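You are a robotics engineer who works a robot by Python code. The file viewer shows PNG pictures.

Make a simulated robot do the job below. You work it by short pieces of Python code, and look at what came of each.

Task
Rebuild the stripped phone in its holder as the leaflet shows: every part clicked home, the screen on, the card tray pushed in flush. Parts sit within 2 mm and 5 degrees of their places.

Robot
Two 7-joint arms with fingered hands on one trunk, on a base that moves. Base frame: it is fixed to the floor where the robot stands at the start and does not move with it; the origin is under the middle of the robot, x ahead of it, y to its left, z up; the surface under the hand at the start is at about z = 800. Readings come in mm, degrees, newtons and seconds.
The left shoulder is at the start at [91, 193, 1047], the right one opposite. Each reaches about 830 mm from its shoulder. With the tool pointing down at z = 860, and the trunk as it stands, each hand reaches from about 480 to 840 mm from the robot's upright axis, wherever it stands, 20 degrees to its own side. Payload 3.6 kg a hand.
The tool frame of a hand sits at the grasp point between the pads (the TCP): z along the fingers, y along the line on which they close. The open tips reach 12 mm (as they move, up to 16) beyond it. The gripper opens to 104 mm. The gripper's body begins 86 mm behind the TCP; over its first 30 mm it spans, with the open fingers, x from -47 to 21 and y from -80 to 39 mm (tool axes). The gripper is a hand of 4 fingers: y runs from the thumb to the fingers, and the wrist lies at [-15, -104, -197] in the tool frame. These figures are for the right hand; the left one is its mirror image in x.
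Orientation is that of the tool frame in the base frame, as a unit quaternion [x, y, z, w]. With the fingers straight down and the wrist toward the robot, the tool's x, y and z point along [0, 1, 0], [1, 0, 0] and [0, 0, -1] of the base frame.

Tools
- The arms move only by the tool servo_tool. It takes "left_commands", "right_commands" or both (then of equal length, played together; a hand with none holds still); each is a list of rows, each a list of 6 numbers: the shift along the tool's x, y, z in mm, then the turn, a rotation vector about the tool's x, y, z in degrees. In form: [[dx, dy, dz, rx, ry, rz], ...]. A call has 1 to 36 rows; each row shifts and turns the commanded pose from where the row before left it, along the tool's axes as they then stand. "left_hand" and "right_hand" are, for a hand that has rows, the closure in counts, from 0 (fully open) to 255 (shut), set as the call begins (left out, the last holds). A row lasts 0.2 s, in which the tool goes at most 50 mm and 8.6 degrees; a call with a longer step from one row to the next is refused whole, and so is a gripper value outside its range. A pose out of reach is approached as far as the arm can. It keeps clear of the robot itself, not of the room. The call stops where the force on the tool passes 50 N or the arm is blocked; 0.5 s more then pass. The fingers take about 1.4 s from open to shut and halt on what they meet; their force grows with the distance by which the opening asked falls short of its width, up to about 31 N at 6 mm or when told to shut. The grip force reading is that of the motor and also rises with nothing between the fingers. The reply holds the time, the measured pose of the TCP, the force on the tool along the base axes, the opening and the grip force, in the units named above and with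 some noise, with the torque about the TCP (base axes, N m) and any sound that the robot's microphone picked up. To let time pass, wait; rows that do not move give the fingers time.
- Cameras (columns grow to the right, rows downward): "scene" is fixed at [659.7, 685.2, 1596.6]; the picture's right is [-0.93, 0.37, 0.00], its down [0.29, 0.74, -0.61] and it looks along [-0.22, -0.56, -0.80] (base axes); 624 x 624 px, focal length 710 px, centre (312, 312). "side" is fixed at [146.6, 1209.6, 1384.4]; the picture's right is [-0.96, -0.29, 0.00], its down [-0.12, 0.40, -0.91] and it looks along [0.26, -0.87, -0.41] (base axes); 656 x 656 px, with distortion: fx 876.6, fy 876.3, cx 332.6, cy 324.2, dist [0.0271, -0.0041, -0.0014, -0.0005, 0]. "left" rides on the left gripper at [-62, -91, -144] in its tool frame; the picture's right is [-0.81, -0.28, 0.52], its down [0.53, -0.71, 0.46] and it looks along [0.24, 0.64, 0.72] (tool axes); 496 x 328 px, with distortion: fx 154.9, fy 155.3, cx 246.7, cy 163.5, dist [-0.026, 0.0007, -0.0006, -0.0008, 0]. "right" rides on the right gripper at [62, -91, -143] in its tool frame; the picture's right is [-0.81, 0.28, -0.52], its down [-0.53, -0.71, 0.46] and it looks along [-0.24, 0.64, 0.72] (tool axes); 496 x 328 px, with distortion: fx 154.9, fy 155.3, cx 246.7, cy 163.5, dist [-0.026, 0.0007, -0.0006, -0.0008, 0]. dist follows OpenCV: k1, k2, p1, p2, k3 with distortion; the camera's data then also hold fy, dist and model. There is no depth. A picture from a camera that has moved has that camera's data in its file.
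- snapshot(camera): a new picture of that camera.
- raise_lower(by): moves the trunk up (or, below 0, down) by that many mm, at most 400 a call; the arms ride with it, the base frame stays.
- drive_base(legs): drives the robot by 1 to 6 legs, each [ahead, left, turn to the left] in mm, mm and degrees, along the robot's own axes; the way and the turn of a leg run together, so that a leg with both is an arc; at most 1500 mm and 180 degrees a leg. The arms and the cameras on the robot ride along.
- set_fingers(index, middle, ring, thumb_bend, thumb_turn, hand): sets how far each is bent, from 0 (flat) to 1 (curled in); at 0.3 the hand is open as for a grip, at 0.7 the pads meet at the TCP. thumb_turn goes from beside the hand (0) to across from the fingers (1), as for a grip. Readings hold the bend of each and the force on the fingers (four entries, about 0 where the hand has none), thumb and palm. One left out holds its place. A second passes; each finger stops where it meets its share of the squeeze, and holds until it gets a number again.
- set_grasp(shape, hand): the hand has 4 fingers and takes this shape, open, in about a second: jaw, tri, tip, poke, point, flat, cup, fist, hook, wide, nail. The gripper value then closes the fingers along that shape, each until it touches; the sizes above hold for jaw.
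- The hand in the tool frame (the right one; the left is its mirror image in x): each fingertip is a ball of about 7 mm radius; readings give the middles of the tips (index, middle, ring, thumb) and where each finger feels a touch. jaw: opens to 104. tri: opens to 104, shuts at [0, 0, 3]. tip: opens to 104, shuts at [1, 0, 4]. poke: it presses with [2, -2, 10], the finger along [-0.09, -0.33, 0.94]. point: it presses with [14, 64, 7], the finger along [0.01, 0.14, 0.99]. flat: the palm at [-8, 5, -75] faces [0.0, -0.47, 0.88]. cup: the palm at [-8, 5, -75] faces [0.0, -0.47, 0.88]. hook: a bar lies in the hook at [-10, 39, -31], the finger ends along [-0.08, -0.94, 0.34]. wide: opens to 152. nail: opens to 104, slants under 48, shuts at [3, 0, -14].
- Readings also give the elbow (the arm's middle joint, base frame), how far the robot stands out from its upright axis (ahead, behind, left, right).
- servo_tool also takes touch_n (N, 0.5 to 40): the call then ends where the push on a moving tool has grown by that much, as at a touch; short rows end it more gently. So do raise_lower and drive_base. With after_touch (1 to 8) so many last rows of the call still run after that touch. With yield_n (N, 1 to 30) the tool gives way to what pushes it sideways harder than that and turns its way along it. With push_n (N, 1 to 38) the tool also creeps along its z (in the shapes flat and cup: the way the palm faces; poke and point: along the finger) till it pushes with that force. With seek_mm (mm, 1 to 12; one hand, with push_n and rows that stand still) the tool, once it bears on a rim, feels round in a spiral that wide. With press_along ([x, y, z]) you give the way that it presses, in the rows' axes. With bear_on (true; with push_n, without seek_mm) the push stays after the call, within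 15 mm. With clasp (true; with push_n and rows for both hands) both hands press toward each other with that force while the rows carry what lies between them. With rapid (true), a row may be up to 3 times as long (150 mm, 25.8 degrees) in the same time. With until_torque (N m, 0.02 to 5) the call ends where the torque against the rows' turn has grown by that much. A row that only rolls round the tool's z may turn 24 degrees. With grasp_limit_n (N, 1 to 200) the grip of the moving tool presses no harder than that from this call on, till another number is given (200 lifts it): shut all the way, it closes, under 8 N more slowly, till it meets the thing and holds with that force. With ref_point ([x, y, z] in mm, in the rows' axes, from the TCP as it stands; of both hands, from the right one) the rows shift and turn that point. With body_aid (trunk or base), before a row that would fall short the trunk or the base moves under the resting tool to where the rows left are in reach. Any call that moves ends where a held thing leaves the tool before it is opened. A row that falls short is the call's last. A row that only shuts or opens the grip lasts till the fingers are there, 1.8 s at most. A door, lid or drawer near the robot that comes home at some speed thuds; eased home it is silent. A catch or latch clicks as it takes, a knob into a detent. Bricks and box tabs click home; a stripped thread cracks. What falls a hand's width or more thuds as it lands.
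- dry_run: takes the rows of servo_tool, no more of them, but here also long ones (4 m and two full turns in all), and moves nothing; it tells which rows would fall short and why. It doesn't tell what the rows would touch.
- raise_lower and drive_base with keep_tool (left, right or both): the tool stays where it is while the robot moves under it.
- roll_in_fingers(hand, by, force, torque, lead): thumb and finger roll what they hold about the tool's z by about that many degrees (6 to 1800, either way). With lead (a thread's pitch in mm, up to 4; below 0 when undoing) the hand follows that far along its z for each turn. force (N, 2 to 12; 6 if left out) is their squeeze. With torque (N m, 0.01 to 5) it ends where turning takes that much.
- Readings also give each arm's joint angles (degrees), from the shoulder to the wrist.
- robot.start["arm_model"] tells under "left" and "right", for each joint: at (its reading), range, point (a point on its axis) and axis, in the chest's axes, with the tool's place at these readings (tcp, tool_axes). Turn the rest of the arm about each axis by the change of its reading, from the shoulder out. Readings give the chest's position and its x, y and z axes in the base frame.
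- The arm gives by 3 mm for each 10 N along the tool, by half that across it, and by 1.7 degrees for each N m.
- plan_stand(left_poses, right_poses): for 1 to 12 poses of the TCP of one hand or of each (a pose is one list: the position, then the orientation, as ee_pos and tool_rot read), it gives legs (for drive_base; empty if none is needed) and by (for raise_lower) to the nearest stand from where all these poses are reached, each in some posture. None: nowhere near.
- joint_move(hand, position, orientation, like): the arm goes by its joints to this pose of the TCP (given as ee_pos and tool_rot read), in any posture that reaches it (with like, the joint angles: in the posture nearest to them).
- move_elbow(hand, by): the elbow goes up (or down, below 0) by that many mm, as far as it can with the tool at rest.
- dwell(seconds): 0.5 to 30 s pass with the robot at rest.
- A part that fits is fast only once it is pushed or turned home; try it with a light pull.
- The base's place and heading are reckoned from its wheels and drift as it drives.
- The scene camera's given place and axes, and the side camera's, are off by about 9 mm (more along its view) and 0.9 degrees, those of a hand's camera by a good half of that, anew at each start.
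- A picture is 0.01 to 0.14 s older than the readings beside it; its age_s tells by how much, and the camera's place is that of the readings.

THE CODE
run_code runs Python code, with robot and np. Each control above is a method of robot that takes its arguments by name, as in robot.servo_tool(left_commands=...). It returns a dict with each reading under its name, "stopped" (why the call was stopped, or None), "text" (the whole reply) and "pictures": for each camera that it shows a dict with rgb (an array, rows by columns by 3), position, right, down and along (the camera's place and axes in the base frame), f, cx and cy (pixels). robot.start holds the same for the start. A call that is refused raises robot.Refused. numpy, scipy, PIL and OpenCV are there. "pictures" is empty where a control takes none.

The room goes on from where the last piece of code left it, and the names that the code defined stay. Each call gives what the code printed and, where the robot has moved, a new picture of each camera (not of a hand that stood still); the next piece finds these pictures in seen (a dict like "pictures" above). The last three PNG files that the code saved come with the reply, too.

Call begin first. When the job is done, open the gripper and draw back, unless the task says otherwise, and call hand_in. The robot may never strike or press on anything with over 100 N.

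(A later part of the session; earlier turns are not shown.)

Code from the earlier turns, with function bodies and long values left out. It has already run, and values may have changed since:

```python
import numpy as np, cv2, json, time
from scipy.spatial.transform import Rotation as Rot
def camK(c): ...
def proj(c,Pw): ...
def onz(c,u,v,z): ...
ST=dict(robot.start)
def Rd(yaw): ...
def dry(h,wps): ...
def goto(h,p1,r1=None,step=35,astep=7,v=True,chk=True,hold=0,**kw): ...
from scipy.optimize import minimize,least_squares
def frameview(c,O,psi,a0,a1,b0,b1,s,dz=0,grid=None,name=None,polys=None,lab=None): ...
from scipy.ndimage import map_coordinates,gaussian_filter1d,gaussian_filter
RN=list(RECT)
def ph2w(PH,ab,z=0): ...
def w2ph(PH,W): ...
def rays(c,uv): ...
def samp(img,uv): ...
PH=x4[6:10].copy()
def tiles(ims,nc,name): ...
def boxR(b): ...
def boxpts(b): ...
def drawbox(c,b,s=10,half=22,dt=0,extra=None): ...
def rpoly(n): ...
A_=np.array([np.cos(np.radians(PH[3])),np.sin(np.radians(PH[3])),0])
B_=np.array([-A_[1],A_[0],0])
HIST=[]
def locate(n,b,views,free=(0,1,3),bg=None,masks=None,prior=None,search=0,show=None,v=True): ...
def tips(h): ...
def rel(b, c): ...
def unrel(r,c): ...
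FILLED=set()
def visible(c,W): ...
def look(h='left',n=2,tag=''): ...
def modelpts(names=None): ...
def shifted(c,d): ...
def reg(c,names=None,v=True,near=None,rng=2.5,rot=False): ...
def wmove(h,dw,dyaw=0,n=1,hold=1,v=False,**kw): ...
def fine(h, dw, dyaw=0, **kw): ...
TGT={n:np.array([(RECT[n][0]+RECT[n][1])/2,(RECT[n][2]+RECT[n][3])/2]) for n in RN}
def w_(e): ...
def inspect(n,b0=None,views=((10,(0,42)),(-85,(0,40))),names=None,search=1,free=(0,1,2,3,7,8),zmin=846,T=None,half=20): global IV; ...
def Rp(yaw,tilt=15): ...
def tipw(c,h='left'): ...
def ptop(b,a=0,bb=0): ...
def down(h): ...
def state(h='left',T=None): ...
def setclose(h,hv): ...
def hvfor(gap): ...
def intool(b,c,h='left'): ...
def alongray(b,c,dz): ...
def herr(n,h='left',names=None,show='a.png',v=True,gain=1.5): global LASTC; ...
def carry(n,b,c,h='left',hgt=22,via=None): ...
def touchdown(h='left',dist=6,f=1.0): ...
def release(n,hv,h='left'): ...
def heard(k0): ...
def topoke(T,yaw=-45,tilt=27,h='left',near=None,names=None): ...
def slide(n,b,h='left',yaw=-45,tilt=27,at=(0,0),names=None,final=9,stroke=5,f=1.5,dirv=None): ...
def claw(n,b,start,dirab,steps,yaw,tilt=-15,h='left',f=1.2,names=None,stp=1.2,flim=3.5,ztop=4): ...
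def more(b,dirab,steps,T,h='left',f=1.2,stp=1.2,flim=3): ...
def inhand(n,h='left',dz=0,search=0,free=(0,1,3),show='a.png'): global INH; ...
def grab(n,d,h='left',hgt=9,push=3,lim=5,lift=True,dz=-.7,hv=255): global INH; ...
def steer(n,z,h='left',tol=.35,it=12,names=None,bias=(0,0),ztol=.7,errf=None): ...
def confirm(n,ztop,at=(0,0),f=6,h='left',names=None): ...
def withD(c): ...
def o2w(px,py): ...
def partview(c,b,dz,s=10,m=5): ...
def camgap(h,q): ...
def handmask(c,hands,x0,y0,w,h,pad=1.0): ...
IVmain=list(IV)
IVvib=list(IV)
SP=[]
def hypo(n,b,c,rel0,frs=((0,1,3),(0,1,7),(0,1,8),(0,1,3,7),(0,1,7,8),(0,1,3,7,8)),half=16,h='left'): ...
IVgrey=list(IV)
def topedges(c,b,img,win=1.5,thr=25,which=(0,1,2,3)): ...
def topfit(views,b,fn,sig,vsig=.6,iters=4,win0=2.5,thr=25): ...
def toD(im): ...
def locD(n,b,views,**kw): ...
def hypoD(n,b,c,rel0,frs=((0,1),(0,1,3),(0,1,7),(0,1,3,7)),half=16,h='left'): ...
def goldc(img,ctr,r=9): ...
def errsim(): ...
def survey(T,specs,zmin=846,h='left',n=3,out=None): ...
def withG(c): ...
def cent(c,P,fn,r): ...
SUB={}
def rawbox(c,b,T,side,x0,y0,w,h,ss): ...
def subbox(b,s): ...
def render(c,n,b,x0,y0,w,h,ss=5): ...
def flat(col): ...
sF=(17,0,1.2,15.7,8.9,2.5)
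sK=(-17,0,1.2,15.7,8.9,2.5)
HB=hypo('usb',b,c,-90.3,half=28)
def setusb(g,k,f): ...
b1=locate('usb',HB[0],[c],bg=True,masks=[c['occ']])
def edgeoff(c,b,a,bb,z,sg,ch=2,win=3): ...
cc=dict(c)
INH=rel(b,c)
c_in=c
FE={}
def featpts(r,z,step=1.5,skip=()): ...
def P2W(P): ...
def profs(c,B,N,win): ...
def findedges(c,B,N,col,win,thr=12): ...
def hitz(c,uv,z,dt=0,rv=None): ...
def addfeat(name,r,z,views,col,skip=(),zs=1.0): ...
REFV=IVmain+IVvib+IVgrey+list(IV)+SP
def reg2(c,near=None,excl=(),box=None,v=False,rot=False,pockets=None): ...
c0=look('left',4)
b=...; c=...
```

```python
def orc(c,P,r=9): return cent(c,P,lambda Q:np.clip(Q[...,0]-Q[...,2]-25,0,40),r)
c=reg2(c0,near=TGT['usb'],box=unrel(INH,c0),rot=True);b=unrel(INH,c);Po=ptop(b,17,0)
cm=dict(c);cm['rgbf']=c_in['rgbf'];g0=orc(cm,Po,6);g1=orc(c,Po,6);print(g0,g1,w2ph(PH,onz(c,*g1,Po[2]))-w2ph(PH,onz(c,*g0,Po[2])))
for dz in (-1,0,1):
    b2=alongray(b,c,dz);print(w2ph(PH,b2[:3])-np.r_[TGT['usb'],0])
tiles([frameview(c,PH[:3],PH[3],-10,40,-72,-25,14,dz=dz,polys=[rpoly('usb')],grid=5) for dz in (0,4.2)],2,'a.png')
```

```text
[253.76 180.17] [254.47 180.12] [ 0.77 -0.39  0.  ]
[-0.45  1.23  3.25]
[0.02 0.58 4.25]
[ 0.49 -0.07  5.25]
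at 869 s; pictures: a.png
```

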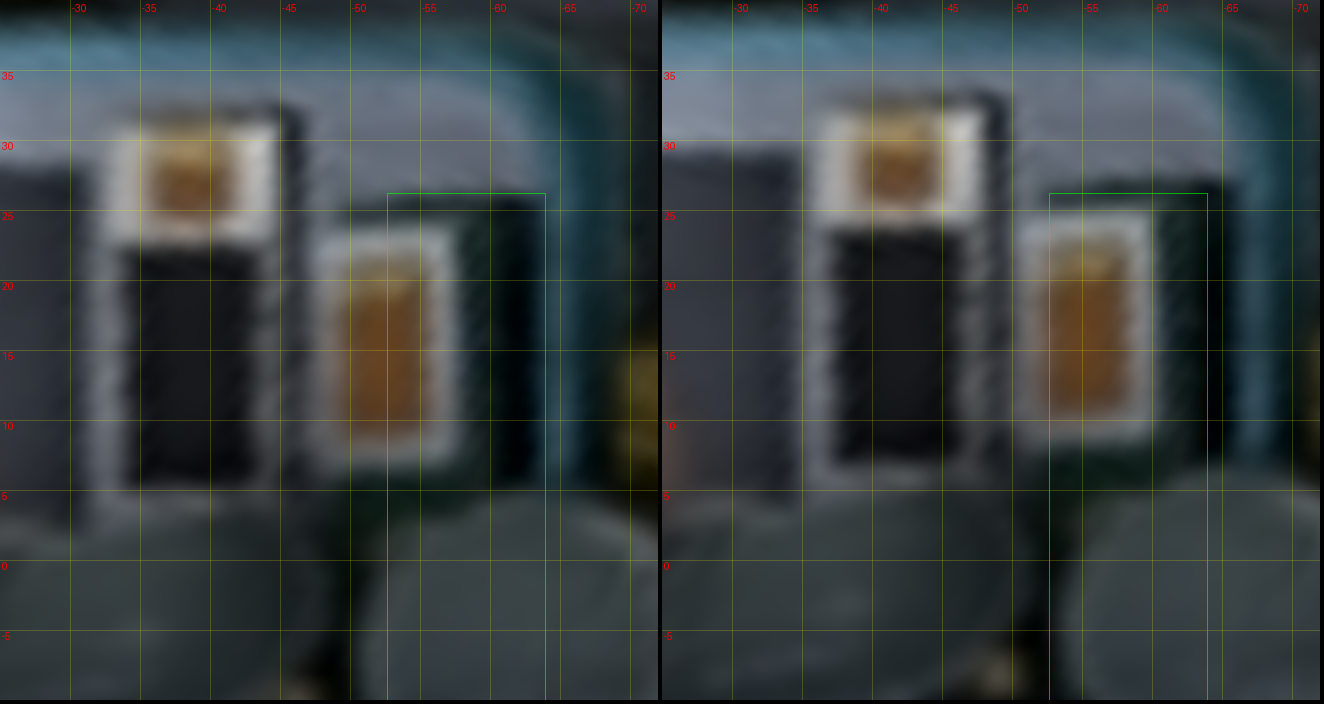

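```python
def errusb(zc=3.9):
    global LASTC
    c0=look('left',3);c=reg2(c0,near=np.array([15,-50]),box=unrel(INH,c0),rot=True);LASTC=c;b=unrel(INH,c)
    b=locate('usb',b,[c],bg=False,masks=[c['occ']],free=(0,1),v=False)
    z=w2ph(PH,b[:3])[2];b2=alongray(b,c,zc-z);e=w2ph(PH,b2[:3])-np.r_[TGT['usb'],0];return e,z,b2
cmd=np.zeros(2);offs=[];tg=np.array([0,.3])
for i in range(9):
    e,z,b=errusb();print(i,e,round(z,2),round(b[3]-PH[3],2),tips('left'))
    if np.hypot(*(e[:2]-tg))<.3+.02*i: break
    offs.append(e[:2]-cmd);dd=tg-np.mean(offs,0)-cmd;cmd+=dd
    wmove('left',w_([*dd,2.2]),n=1,hold=1);wmove('left',np.array([0,0,-3.6]),n=6,hold=0,touch_n=.9)
```

```text
0 [1.06 0.22 3.9 ] 4.29 -0.24 idx [ -4.2   8.5 -14.6] th [ -3.5 -13.1 -15.7] ff [3.1, 0.1, 0.1, 0.0, 3.7, 0.1]
t=871.0 pos=[454.8, 75.0, 823.0] F=[0.4, 0.2, 0.0] w=7.0 gf=4.2 STOP: stopped in row 5 (left hand): the force on the tool changed by as much as was asked; the commanded pose now li | left_touch: [[-1.2, 4.2, -9.0], None, None, [-0.6, -8.1, -8.7]]
1 [0.19 0.37 3.9 ] 4.53 -0.23 idx [ -4.2   8.5 -14.6] th [ -3.3 -12.7 -15.5] ff [3.2, 0.0, 0.0, 0.0, 3.4, 0.0]
at 871 s; pictures: scene, side
```

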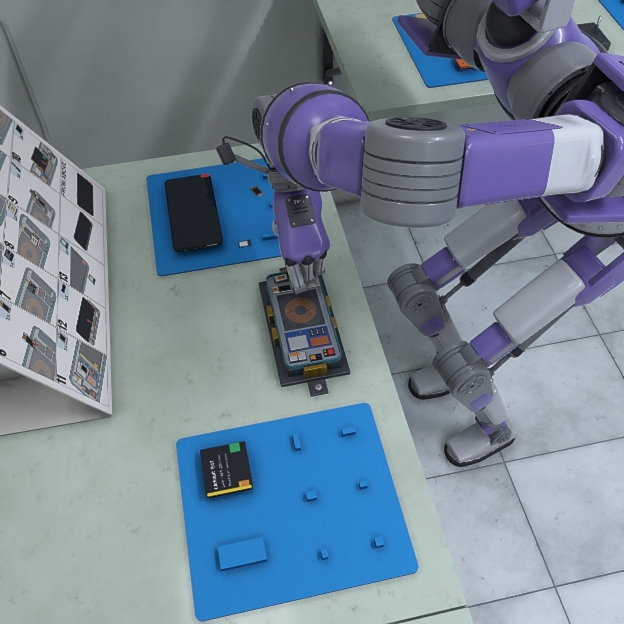

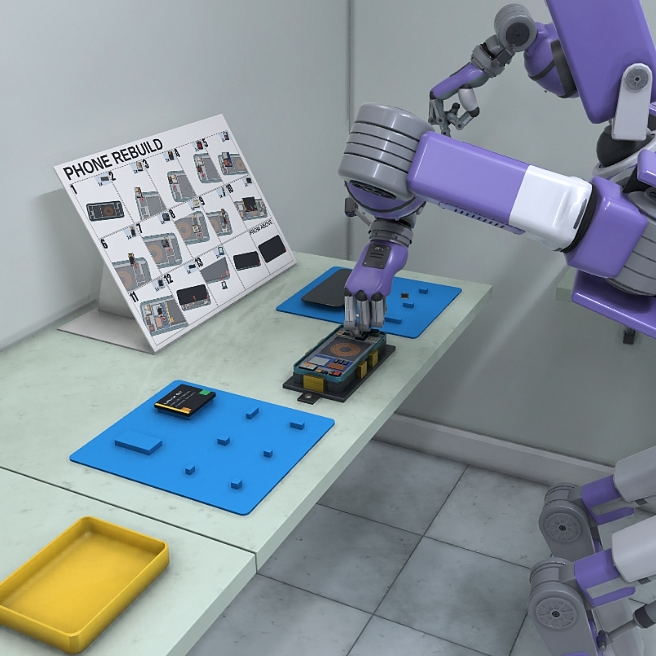

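```python
k0=len(HIST);release('usb',hvfor(19));print(heard(k0));FILLED.add('usb')
reg1=reg
def reg(c,names=None,v=True,near=None,rng=2.5,rot=False): return reg2(c,near=near,v=v,rot=rot)
SUB['usb']=list(SUB['usb0'])
b=inspect('usb',views=((40,(0,38)),(0,(0,42)),(-85,(0,40))),half=32,search=2);busb=b.copy()
```

```text
t=872.2 pos=[454.8, 75.0, 823.0] F=[0.1, -0.6, -0.7] w=11.3 gf=0.0 meanF=[0.35, -0.1, 0.3]
idx [ -3.8  11.1 -14.4] th [ -3.6 -15.8 -16.7] ff [0.1, 0.0, 0.0, 0.0, 0.2, 0.0]
[]
reg2 n 299 of 312 shift [ 0.7  -0.35  0.63] med 0.06
reg2 n 296 of 312 shift [ 1.27 -0.84  1.06] med 0.04
reg2 n 137 of 139 shift [ 0.84 -0.82  1.38] med 0.04
usb in phone: err a,b,z [-1.21  1.24  0.18] yaw 0.38 pitch,roll [-0.13 -3.04]
at 882 s; pictures: scene, left, side, a.png, b.png
```

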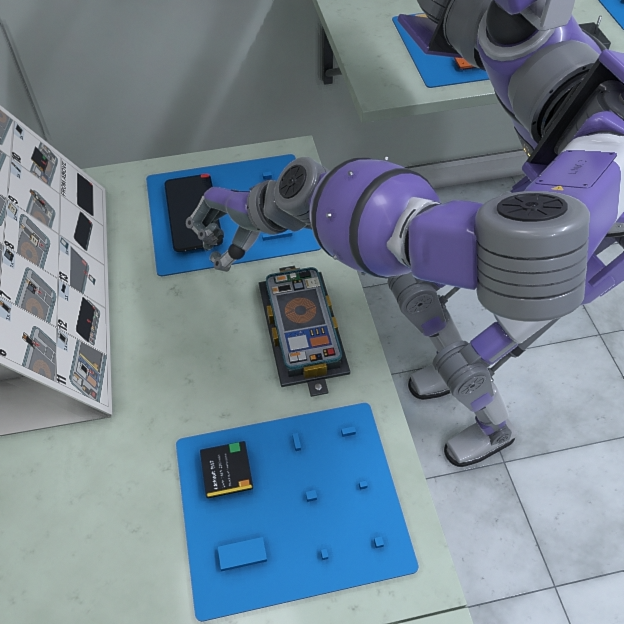

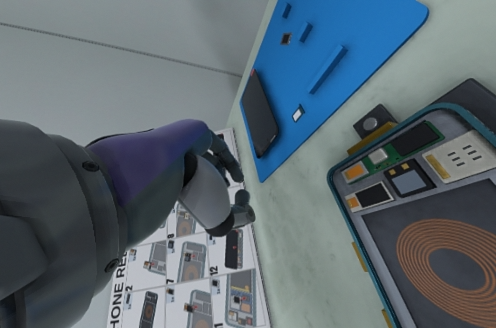

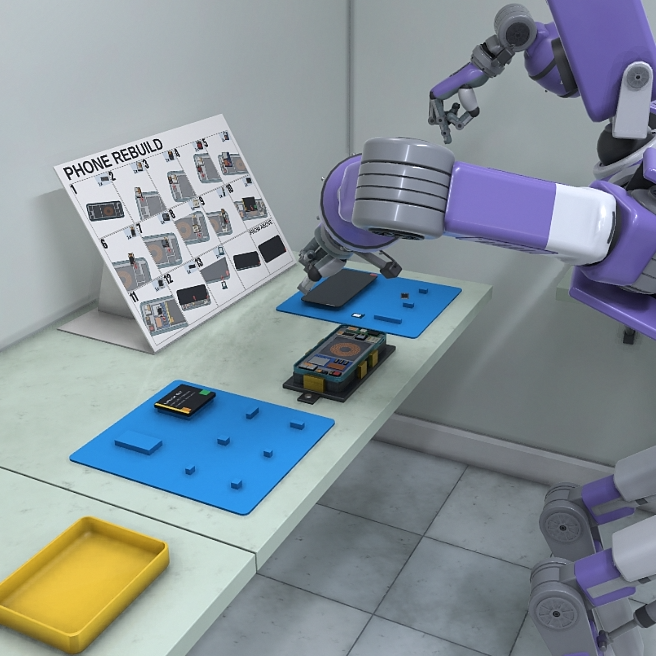

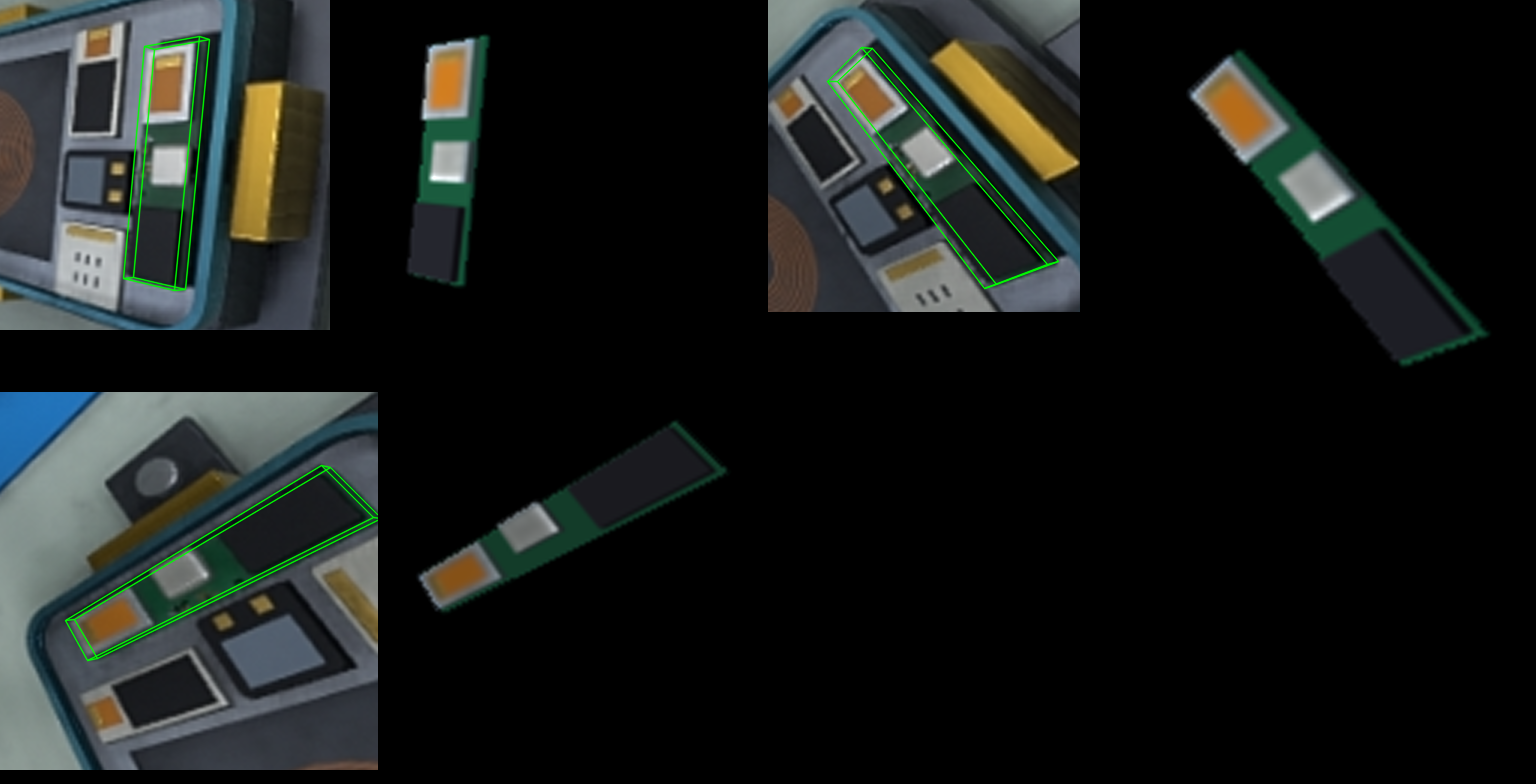

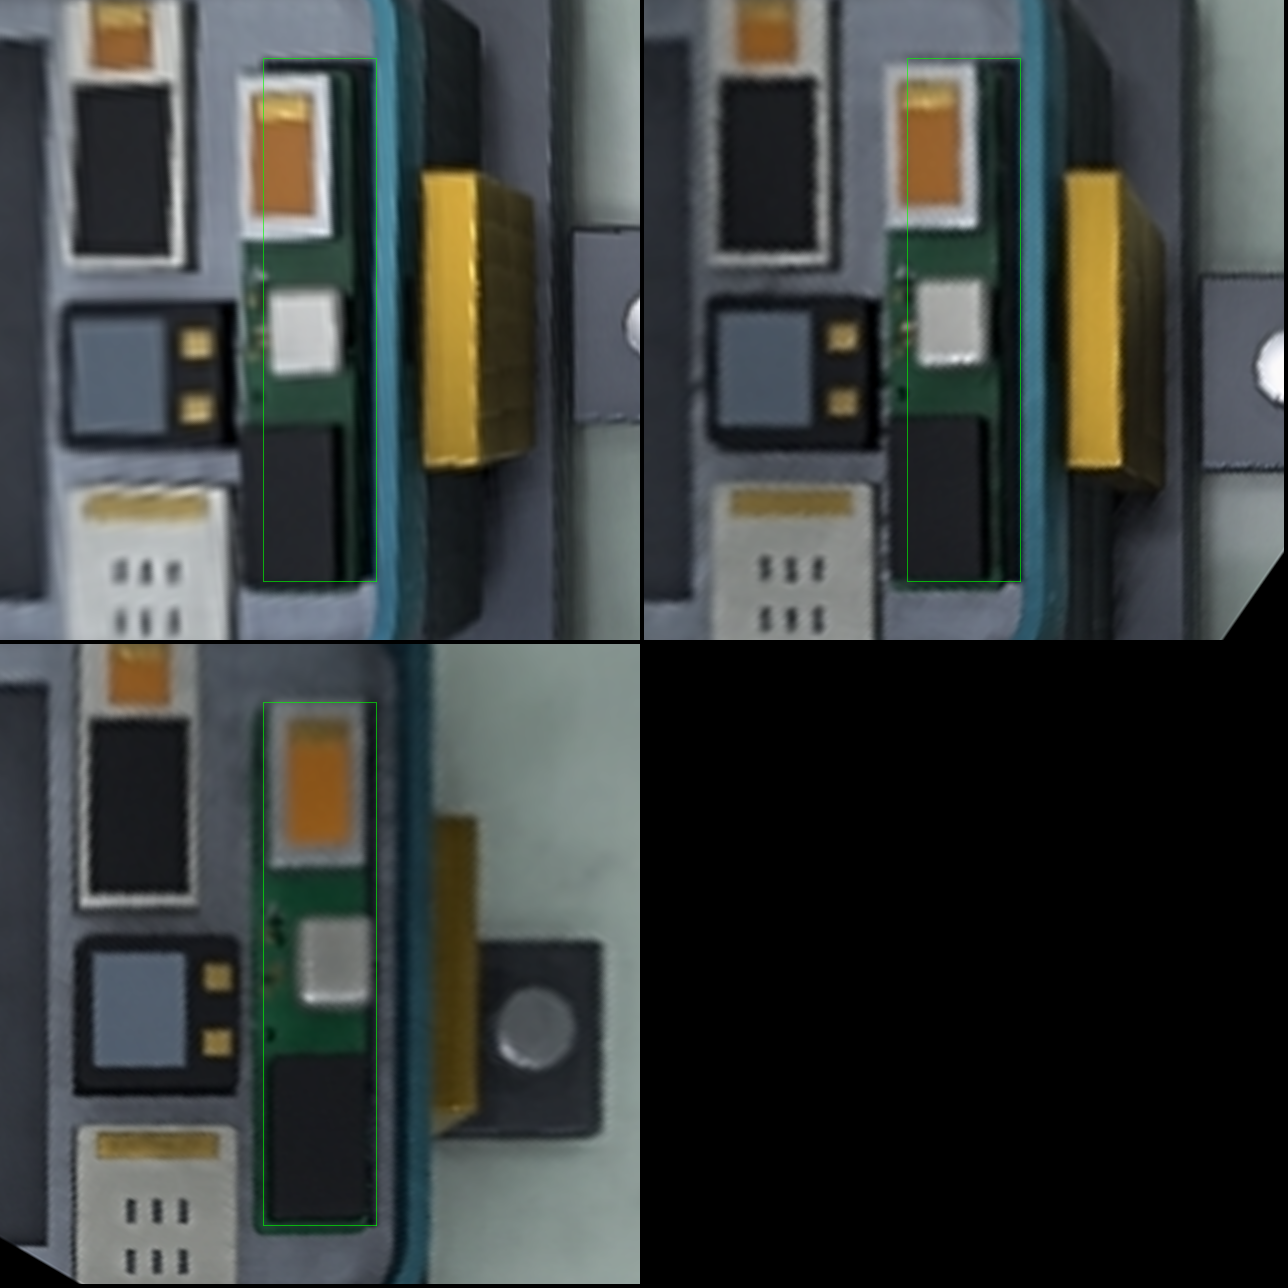

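```python
T=ph2w(PH,[-32,-55],5.7)
print(dry('left',[([500,90,890],Rd(-30)),(T+[0,0,45],Rp(-9,-3)),(T+[0,0,2],Rp(-9,-3))])['text'][:300])
goto('left',[500,90,890],Rd(-30),v=False)
topoke(T,-9,-3,'left',np.array([-15,-45]));cs=[state('left',T)];print(ST['left_joint angles'])
c=cs[0];cc=dict(c);tiles([drawbox(cc,busb,10,35)],1,'c.png')
```

```text
every row is in reach
left fingertips at the last pose, as now bent (base frame): [[442.0, 72.0, 849.0], [429.0, 87.0, 883.0], [429.0, 103.0, 892.0], [415.0, 78.0, 851.0]]
   tip [ 0.63 -0.82  1.47] F [ 0.22 -0.77 -0.7 ] 0.1 None
[146.9, 43.4, -112.4, 140.8, 58.5, -73.8, 95.2]
at 890 s; pictures: scene, left, side, c.png
```

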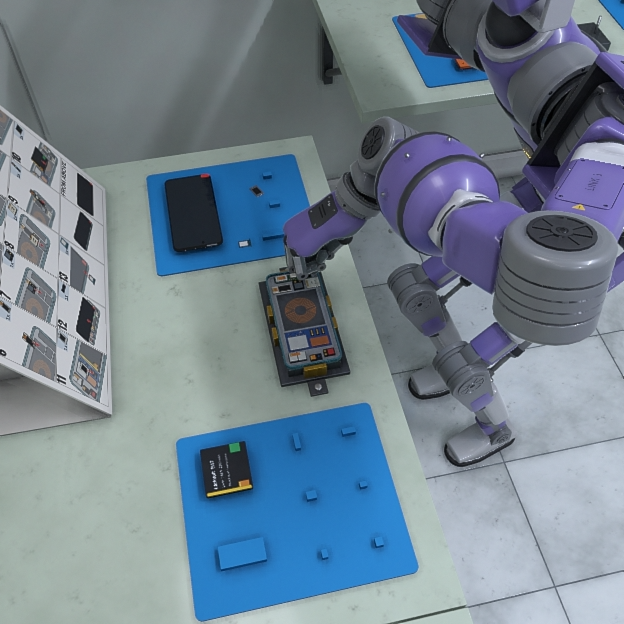

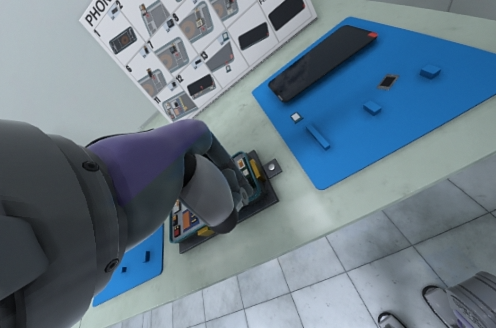

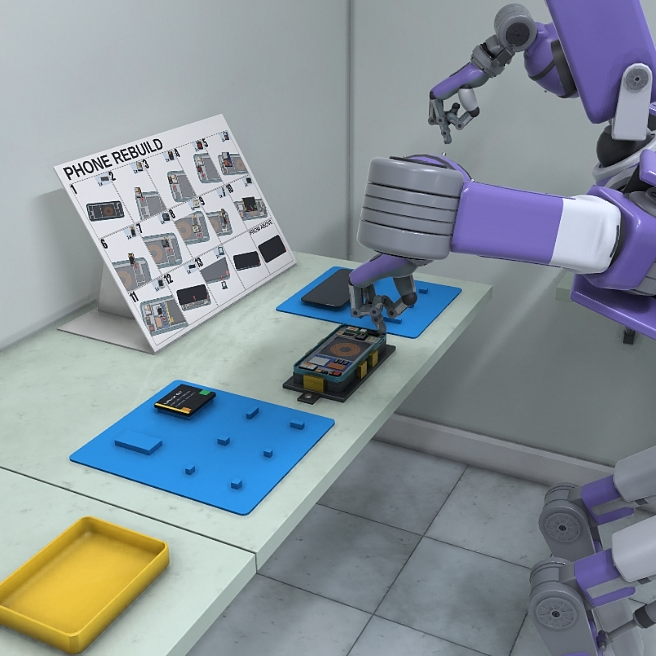

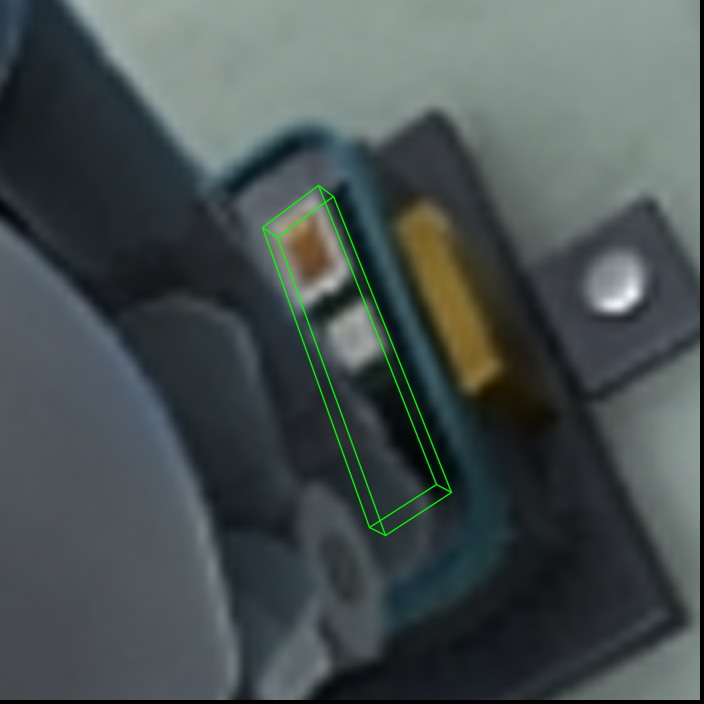

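```python
IVusb=list(IV)
addfeat('cl_r',[-14.7,14.8,-73.9,-68.7],0,IVusb+SP,[-1,-1,0],skip=(3,))
def st2(T=None,show=None):
    c=reg2(look('left',3),near=np.array([0,-60]),v=True);b=locate('usb',busb,[c],bg=False,masks=[c['occ']],free=(0,1),search=1,v=False)
    print('  tip',w2ph(PH,tipw(c)),'board err',(w2ph(PH,b[:3])[:2]-TGT['usb']).round(2),'F',w2ph(PH,np.array(ST['left_wrist_force'])+PH[:3]),ST['left_finger forces'][0],ST.get('left_touch'))
    cc=dict(c);cc['rgb']=np.clip(c['rgbf']*1.5,0,255).astype(np.uint8);return c,drawbox(cc,busb,8,30)
c,im=st2();tiles([im],1,'c.png')
```

```text
cl_r [-15.    14.31 -73.67 -68.7 ] 0.19 med 0.28 126
reg2 n 41 of 44 shift [ 1.75  0.92 -0.91] med 0.05
  tip [-30.74 -54.58  13.19] board err [-1.14  1.5 ] F [ 0.22 -0.77 -0.7 ] 0.1 None
at 890 s; pictures: c.png
```

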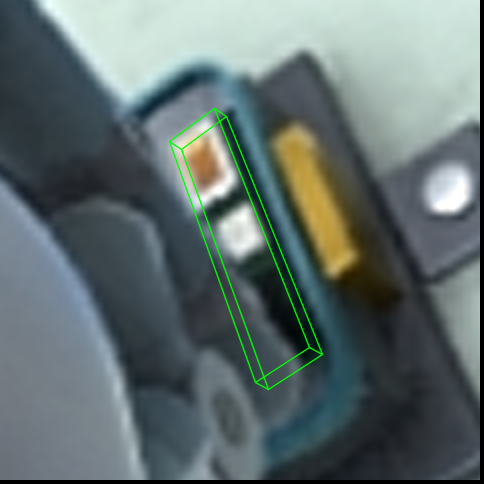

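```python
k0=len(HIST)
fine('left',w_([-1.6,0,0]));c,im=st2();ims=[im]
wmove('left',np.array([0,0,-5.4]),n=9,hold=0,touch_n=1.0,v=True);c,im=st2();ims.append(im)
for i in range(2):
    wmove('left',A_*.9,n=2,hold=2,push_n=1.0,press_along=down('left'),v=True);c,im=st2();ims.append(im)
    if ST['left_wrist_force']@A_<-2: break
tiles(ims,4,'c.png');print(heard(k0))
```

```text
reg2 n 41 of 41 shift [ 2.75  0.64 -1.05] med 0.06
  tip [-32.35 -54.4   13.32] board err [-1.22  1.64] F [-0.81 -0.63  0.1 ] 0.0 None
t=892.9 pos=[424.9, 80.8, 839.5] F=[1.5, 0.6, 0.0] w=0.0 gf=0.1 STOP: stopped in row 9 (left hand): the force on the tool changed by as much as was asked; the commanded pose now li | left_touch: [[-1.7, -2.0, 8.9], None, None, None]
reg2 n 44 of 46 shift [ 1.4   0.78 -1.45] med 0.06
  tip [-32.05 -54.33   9.71] board err [-0.92  0.84] F [1.39 0.83 0.  ] 0.9 [[-1.7, -2.0, 8.9], None, None, None]
t=894.0 pos=[424.8, 80.8, 839.5] F=[0.8, -0.1, 0.8] w=0.0 gf=0.1 meanF=[0.07, -0.08, 0.44] | left_touch: [[-2.7, -2.1, 10.3], None, None, None]
reg2 n 31 of 44 shift [ 0.44  0.41 -0.35] med 0.08
  tip [-35.89 -56.22  11.73] board err [-1.11  0.62] F [0.81 0.03 0.8 ] 0.7 [[-2.7, -2.1, 10.3], None, None, None]
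t=895.3 pos=[425.1, 80.6, 839.3] F=[-0.3, -0.8, 0.7] w=0.0 gf=0.1 meanF=[-0.07, -0.06, 1.24] | left_touch: [[-1.9, 7.0, 8.0], None, None, None]
reg2 n 37 of 46 shift [ 1.69  0.52 -1.32] med 0.08
  tip [-29.75 -54.56   8.05] board err [-1.    0.67] F [-0.17 -0.84  0.7 ] 0.9 [[-1.9, 7.0, 8.0], None, None, None]
[]
at 895 s; pictures: scene, left, side, c.png
```

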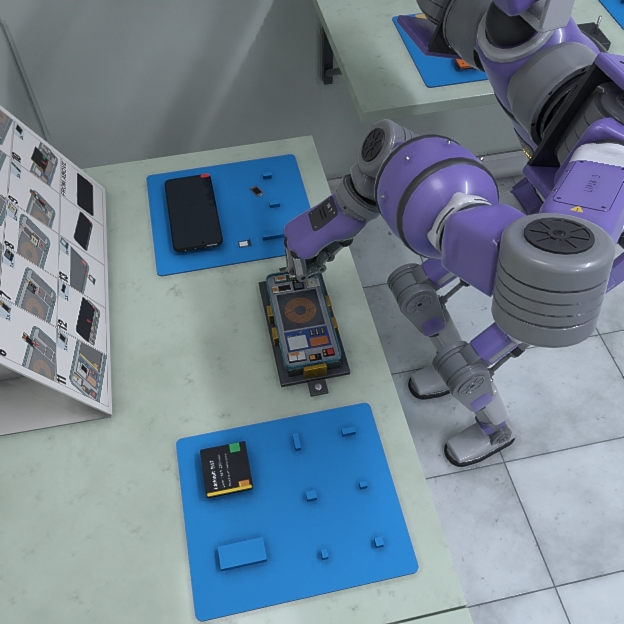

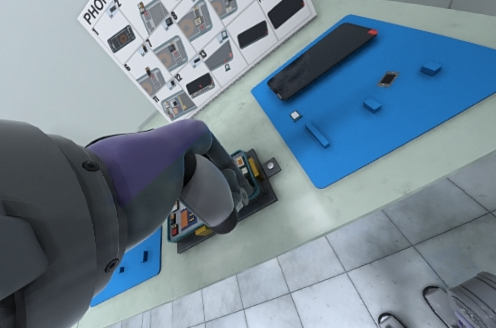

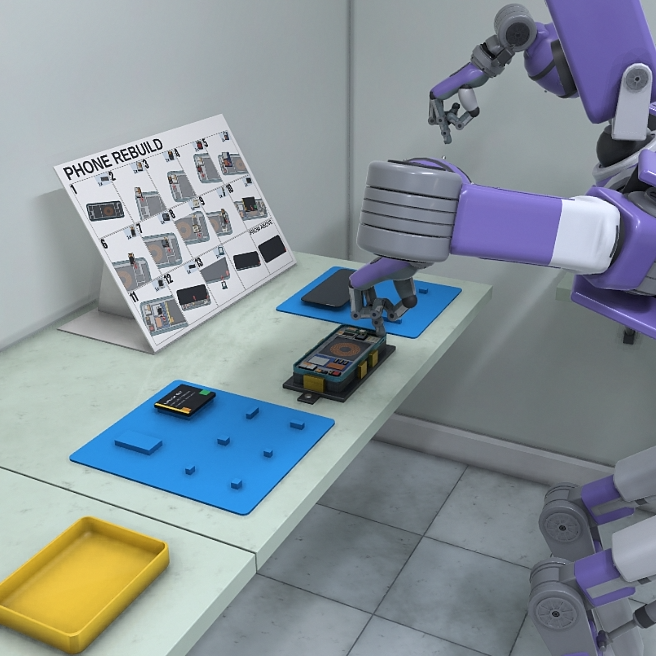

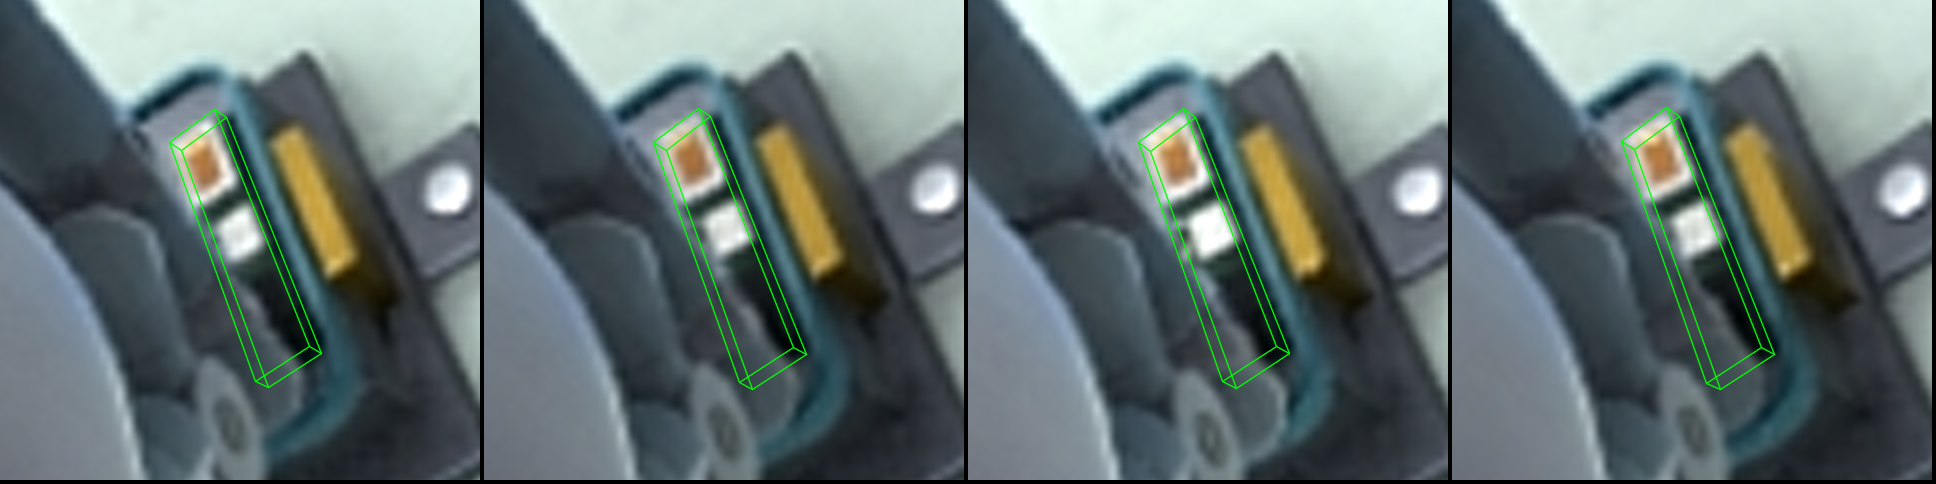

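```python
ims=[]
for i in range(2):
    wmove('left',A_*.9,n=2,hold=2,push_n=1.0,press_along=down('left'),v=True);c,im=st2();ims.append(im)
    if np.array(ST['left_mean force'])@A_<-1.3: break
tiles(ims,4,'c.png');print(heard(k0))
wmove('left',w_([-1.5,0,3]),n=2,hold=0);wmove('left',np.array([0,0,35.]),n=2,hold=0)
goto('left',[500,110,885],Rd(0),v=False)
b=inspect('usb',views=((40,(0,38)),(0,(0,42)),(-85,(0,40))),half=32,search=2);busb=b.copy()
```

```text
t=896.3 pos=[427.2, 80.4, 838.6] F=[1.3, 0.2, 0.3] w=0.0 gf=0.2 meanF=[0.36, 0.25, 0.01] | left_touch: [[-2.5, -3.9, 7.0], None, None, None]
reg2 n 45 of 48 shift [ 0.9   0.73 -1.54] med 0.08
  tip [-30.04 -55.01   8.06] board err [-1.26  0.62] F [1.25 0.4  0.3 ] 0.6 [[-2.5, -3.9, 7.0], None, None, None]
t=897.3 pos=[427.9, 80.5, 837.2] F=[0.0, 0.8, 1.4] w=0.0 gf=0.0 meanF=[0.09, 0.37, 1.33] | left_touch: [[-2.5, 1.8, 7.2], None, None, None]
reg2 n 47 of 49 shift [ 1.33  0.19 -0.8 ] med 0.06
  tip [-29.78 -54.62   6.55] board err [-1.05  0.51] F [-0.13  0.79  1.4 ] 1.9 [[-2.5, 1.8, 7.2], None, None, None]
[]
reg2 n 320 of 334 shift [1.4  1.11 0.58] med 0.06
reg2 n 322 of 334 shift [ 1.2  -0.18  0.64] med 0.05
reg2 n 150 of 161 shift [ 0.2  -0.67  0.49] med 0.05
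usb in phone: err a,b,z [ 0.22  1.13 -0.73] yaw -0.42 pitch,roll [ 0.09 -0.17]
at 907 s; pictures: scene, left, side, c.png, a.png, b.png
```

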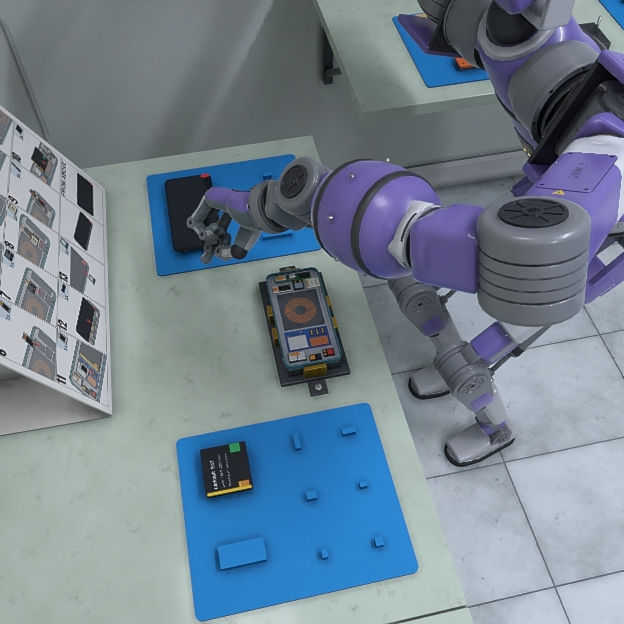

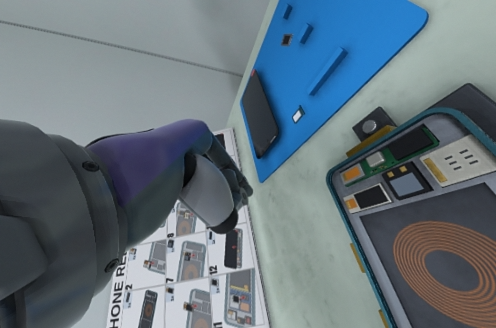

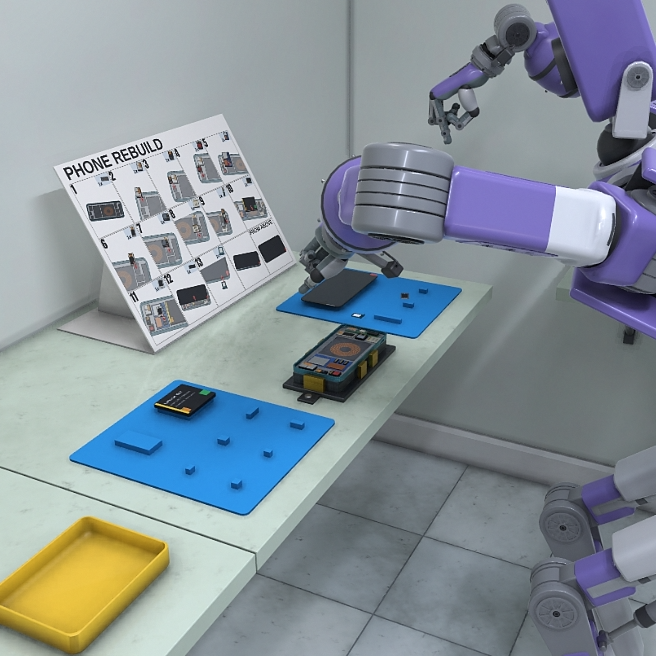

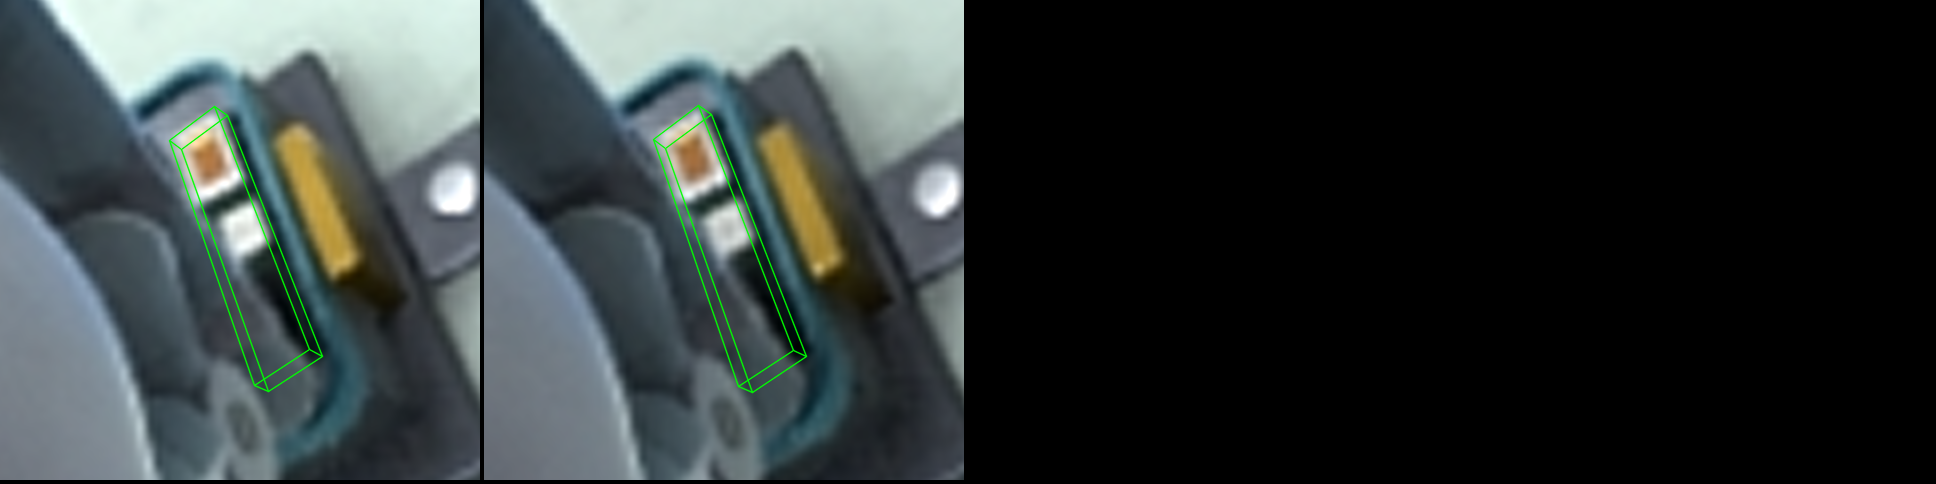

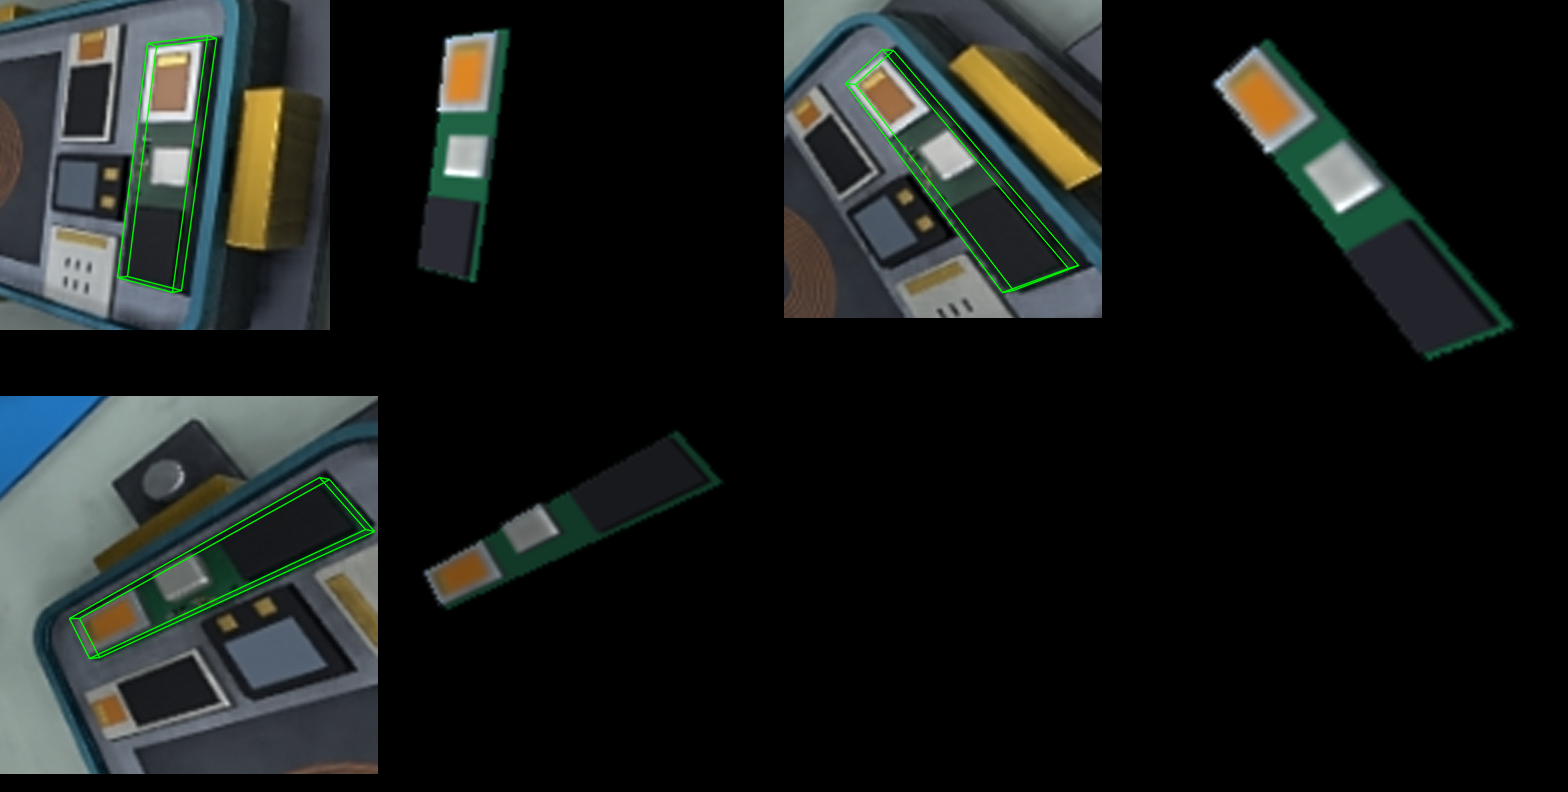

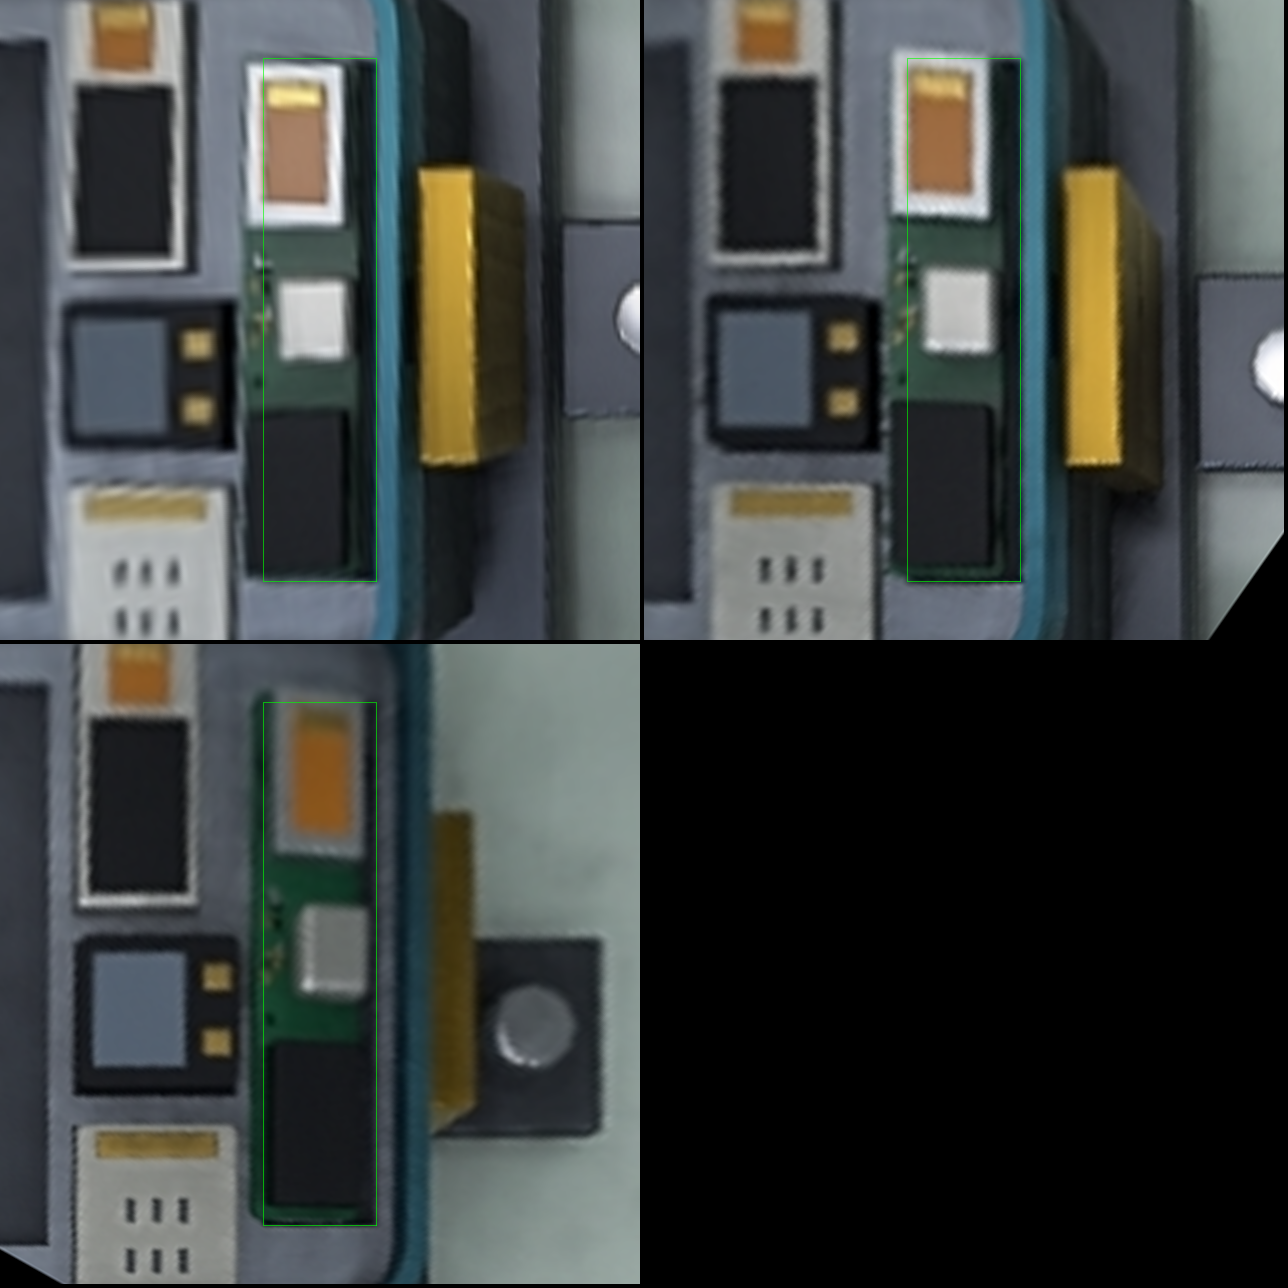

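```python
goto('left',[500,100,890],Rd(-30),v=False)
claw('usb',busb,[-18,-45.8],[0,-1],4,81,ztop=2.6,flim=2.2,stp=1.1)
```

```text
tip [-0.71  0.01  2.76] F [-0.12 -0.53 -0.7 ] 0.0 None
t=918.1 pos=[439.3, 87.4, 839.7] F=[0.1, -0.9, -0.6] w=0.0 gf=0.1
   tip [-0.83  0.01 -1.97] F [ 0.24 -0.87 -0.6 ] 0.0 None
t=919.1 pos=[440.9, 86.5, 839.7] F=[-0.8, -0.1, 1.8] w=0.0 gf=0.1 meanF=[0.06, 0.36, 1.2] | left_touch: [[-3.0, 2.8, 11.5], None, None, None]
   tip [-0.86 -0.8  -2.71] F [-0.77 -0.22  1.8 ] 1.4 [[-3.0, 2.8, 11.5], None, None, None]
t=920.2 pos=[439.6, 84.2, 840.0] F=[-0.5, 1.2, 1.9] w=0.0 gf=0.1 meanF=[0.17, 0.41, 0.42] | left_touch: [[-4.5, 2.8, 11.6], None, None, None]
   tip [-1.09 -1.67 -2.62] F [-0.68  1.11  1.9 ] 2.2 [[-4.5, 2.8, 11.6], None, None, None]
t=921.1 pos=[438.7, 83.6, 840.1] F=[0.5, 0.6, 1.0] w=0.0 gf=0.0 meanF=[0.54, 0.51, 1.07] | left_touch: [[-4.0, 2.2, 11.0], None, None, None]
   tip [-1.39 -2.49 -2.5 ] F [0.4  0.67 1.  ] 0.9 [[-4.0, 2.2, 11.0], None, None, None]
t=922.4 pos=[439.7, 82.6, 839.2] F=[0.7, -0.1, 0.6] w=0.0 gf=0.1 meanF=[0.29, 0.76, 0.65] | left_touch: [[-2.0, -2.9, 8.0], None, None, None]
   tip [-1.72 -2.92 -0.15] F [0.71 0.01 0.6 ] 0.3 [[-2.0, -2.9, 8.0], None, None, None]
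HEARD []
at 922 s; pictures: scene, left, side, c.png
```

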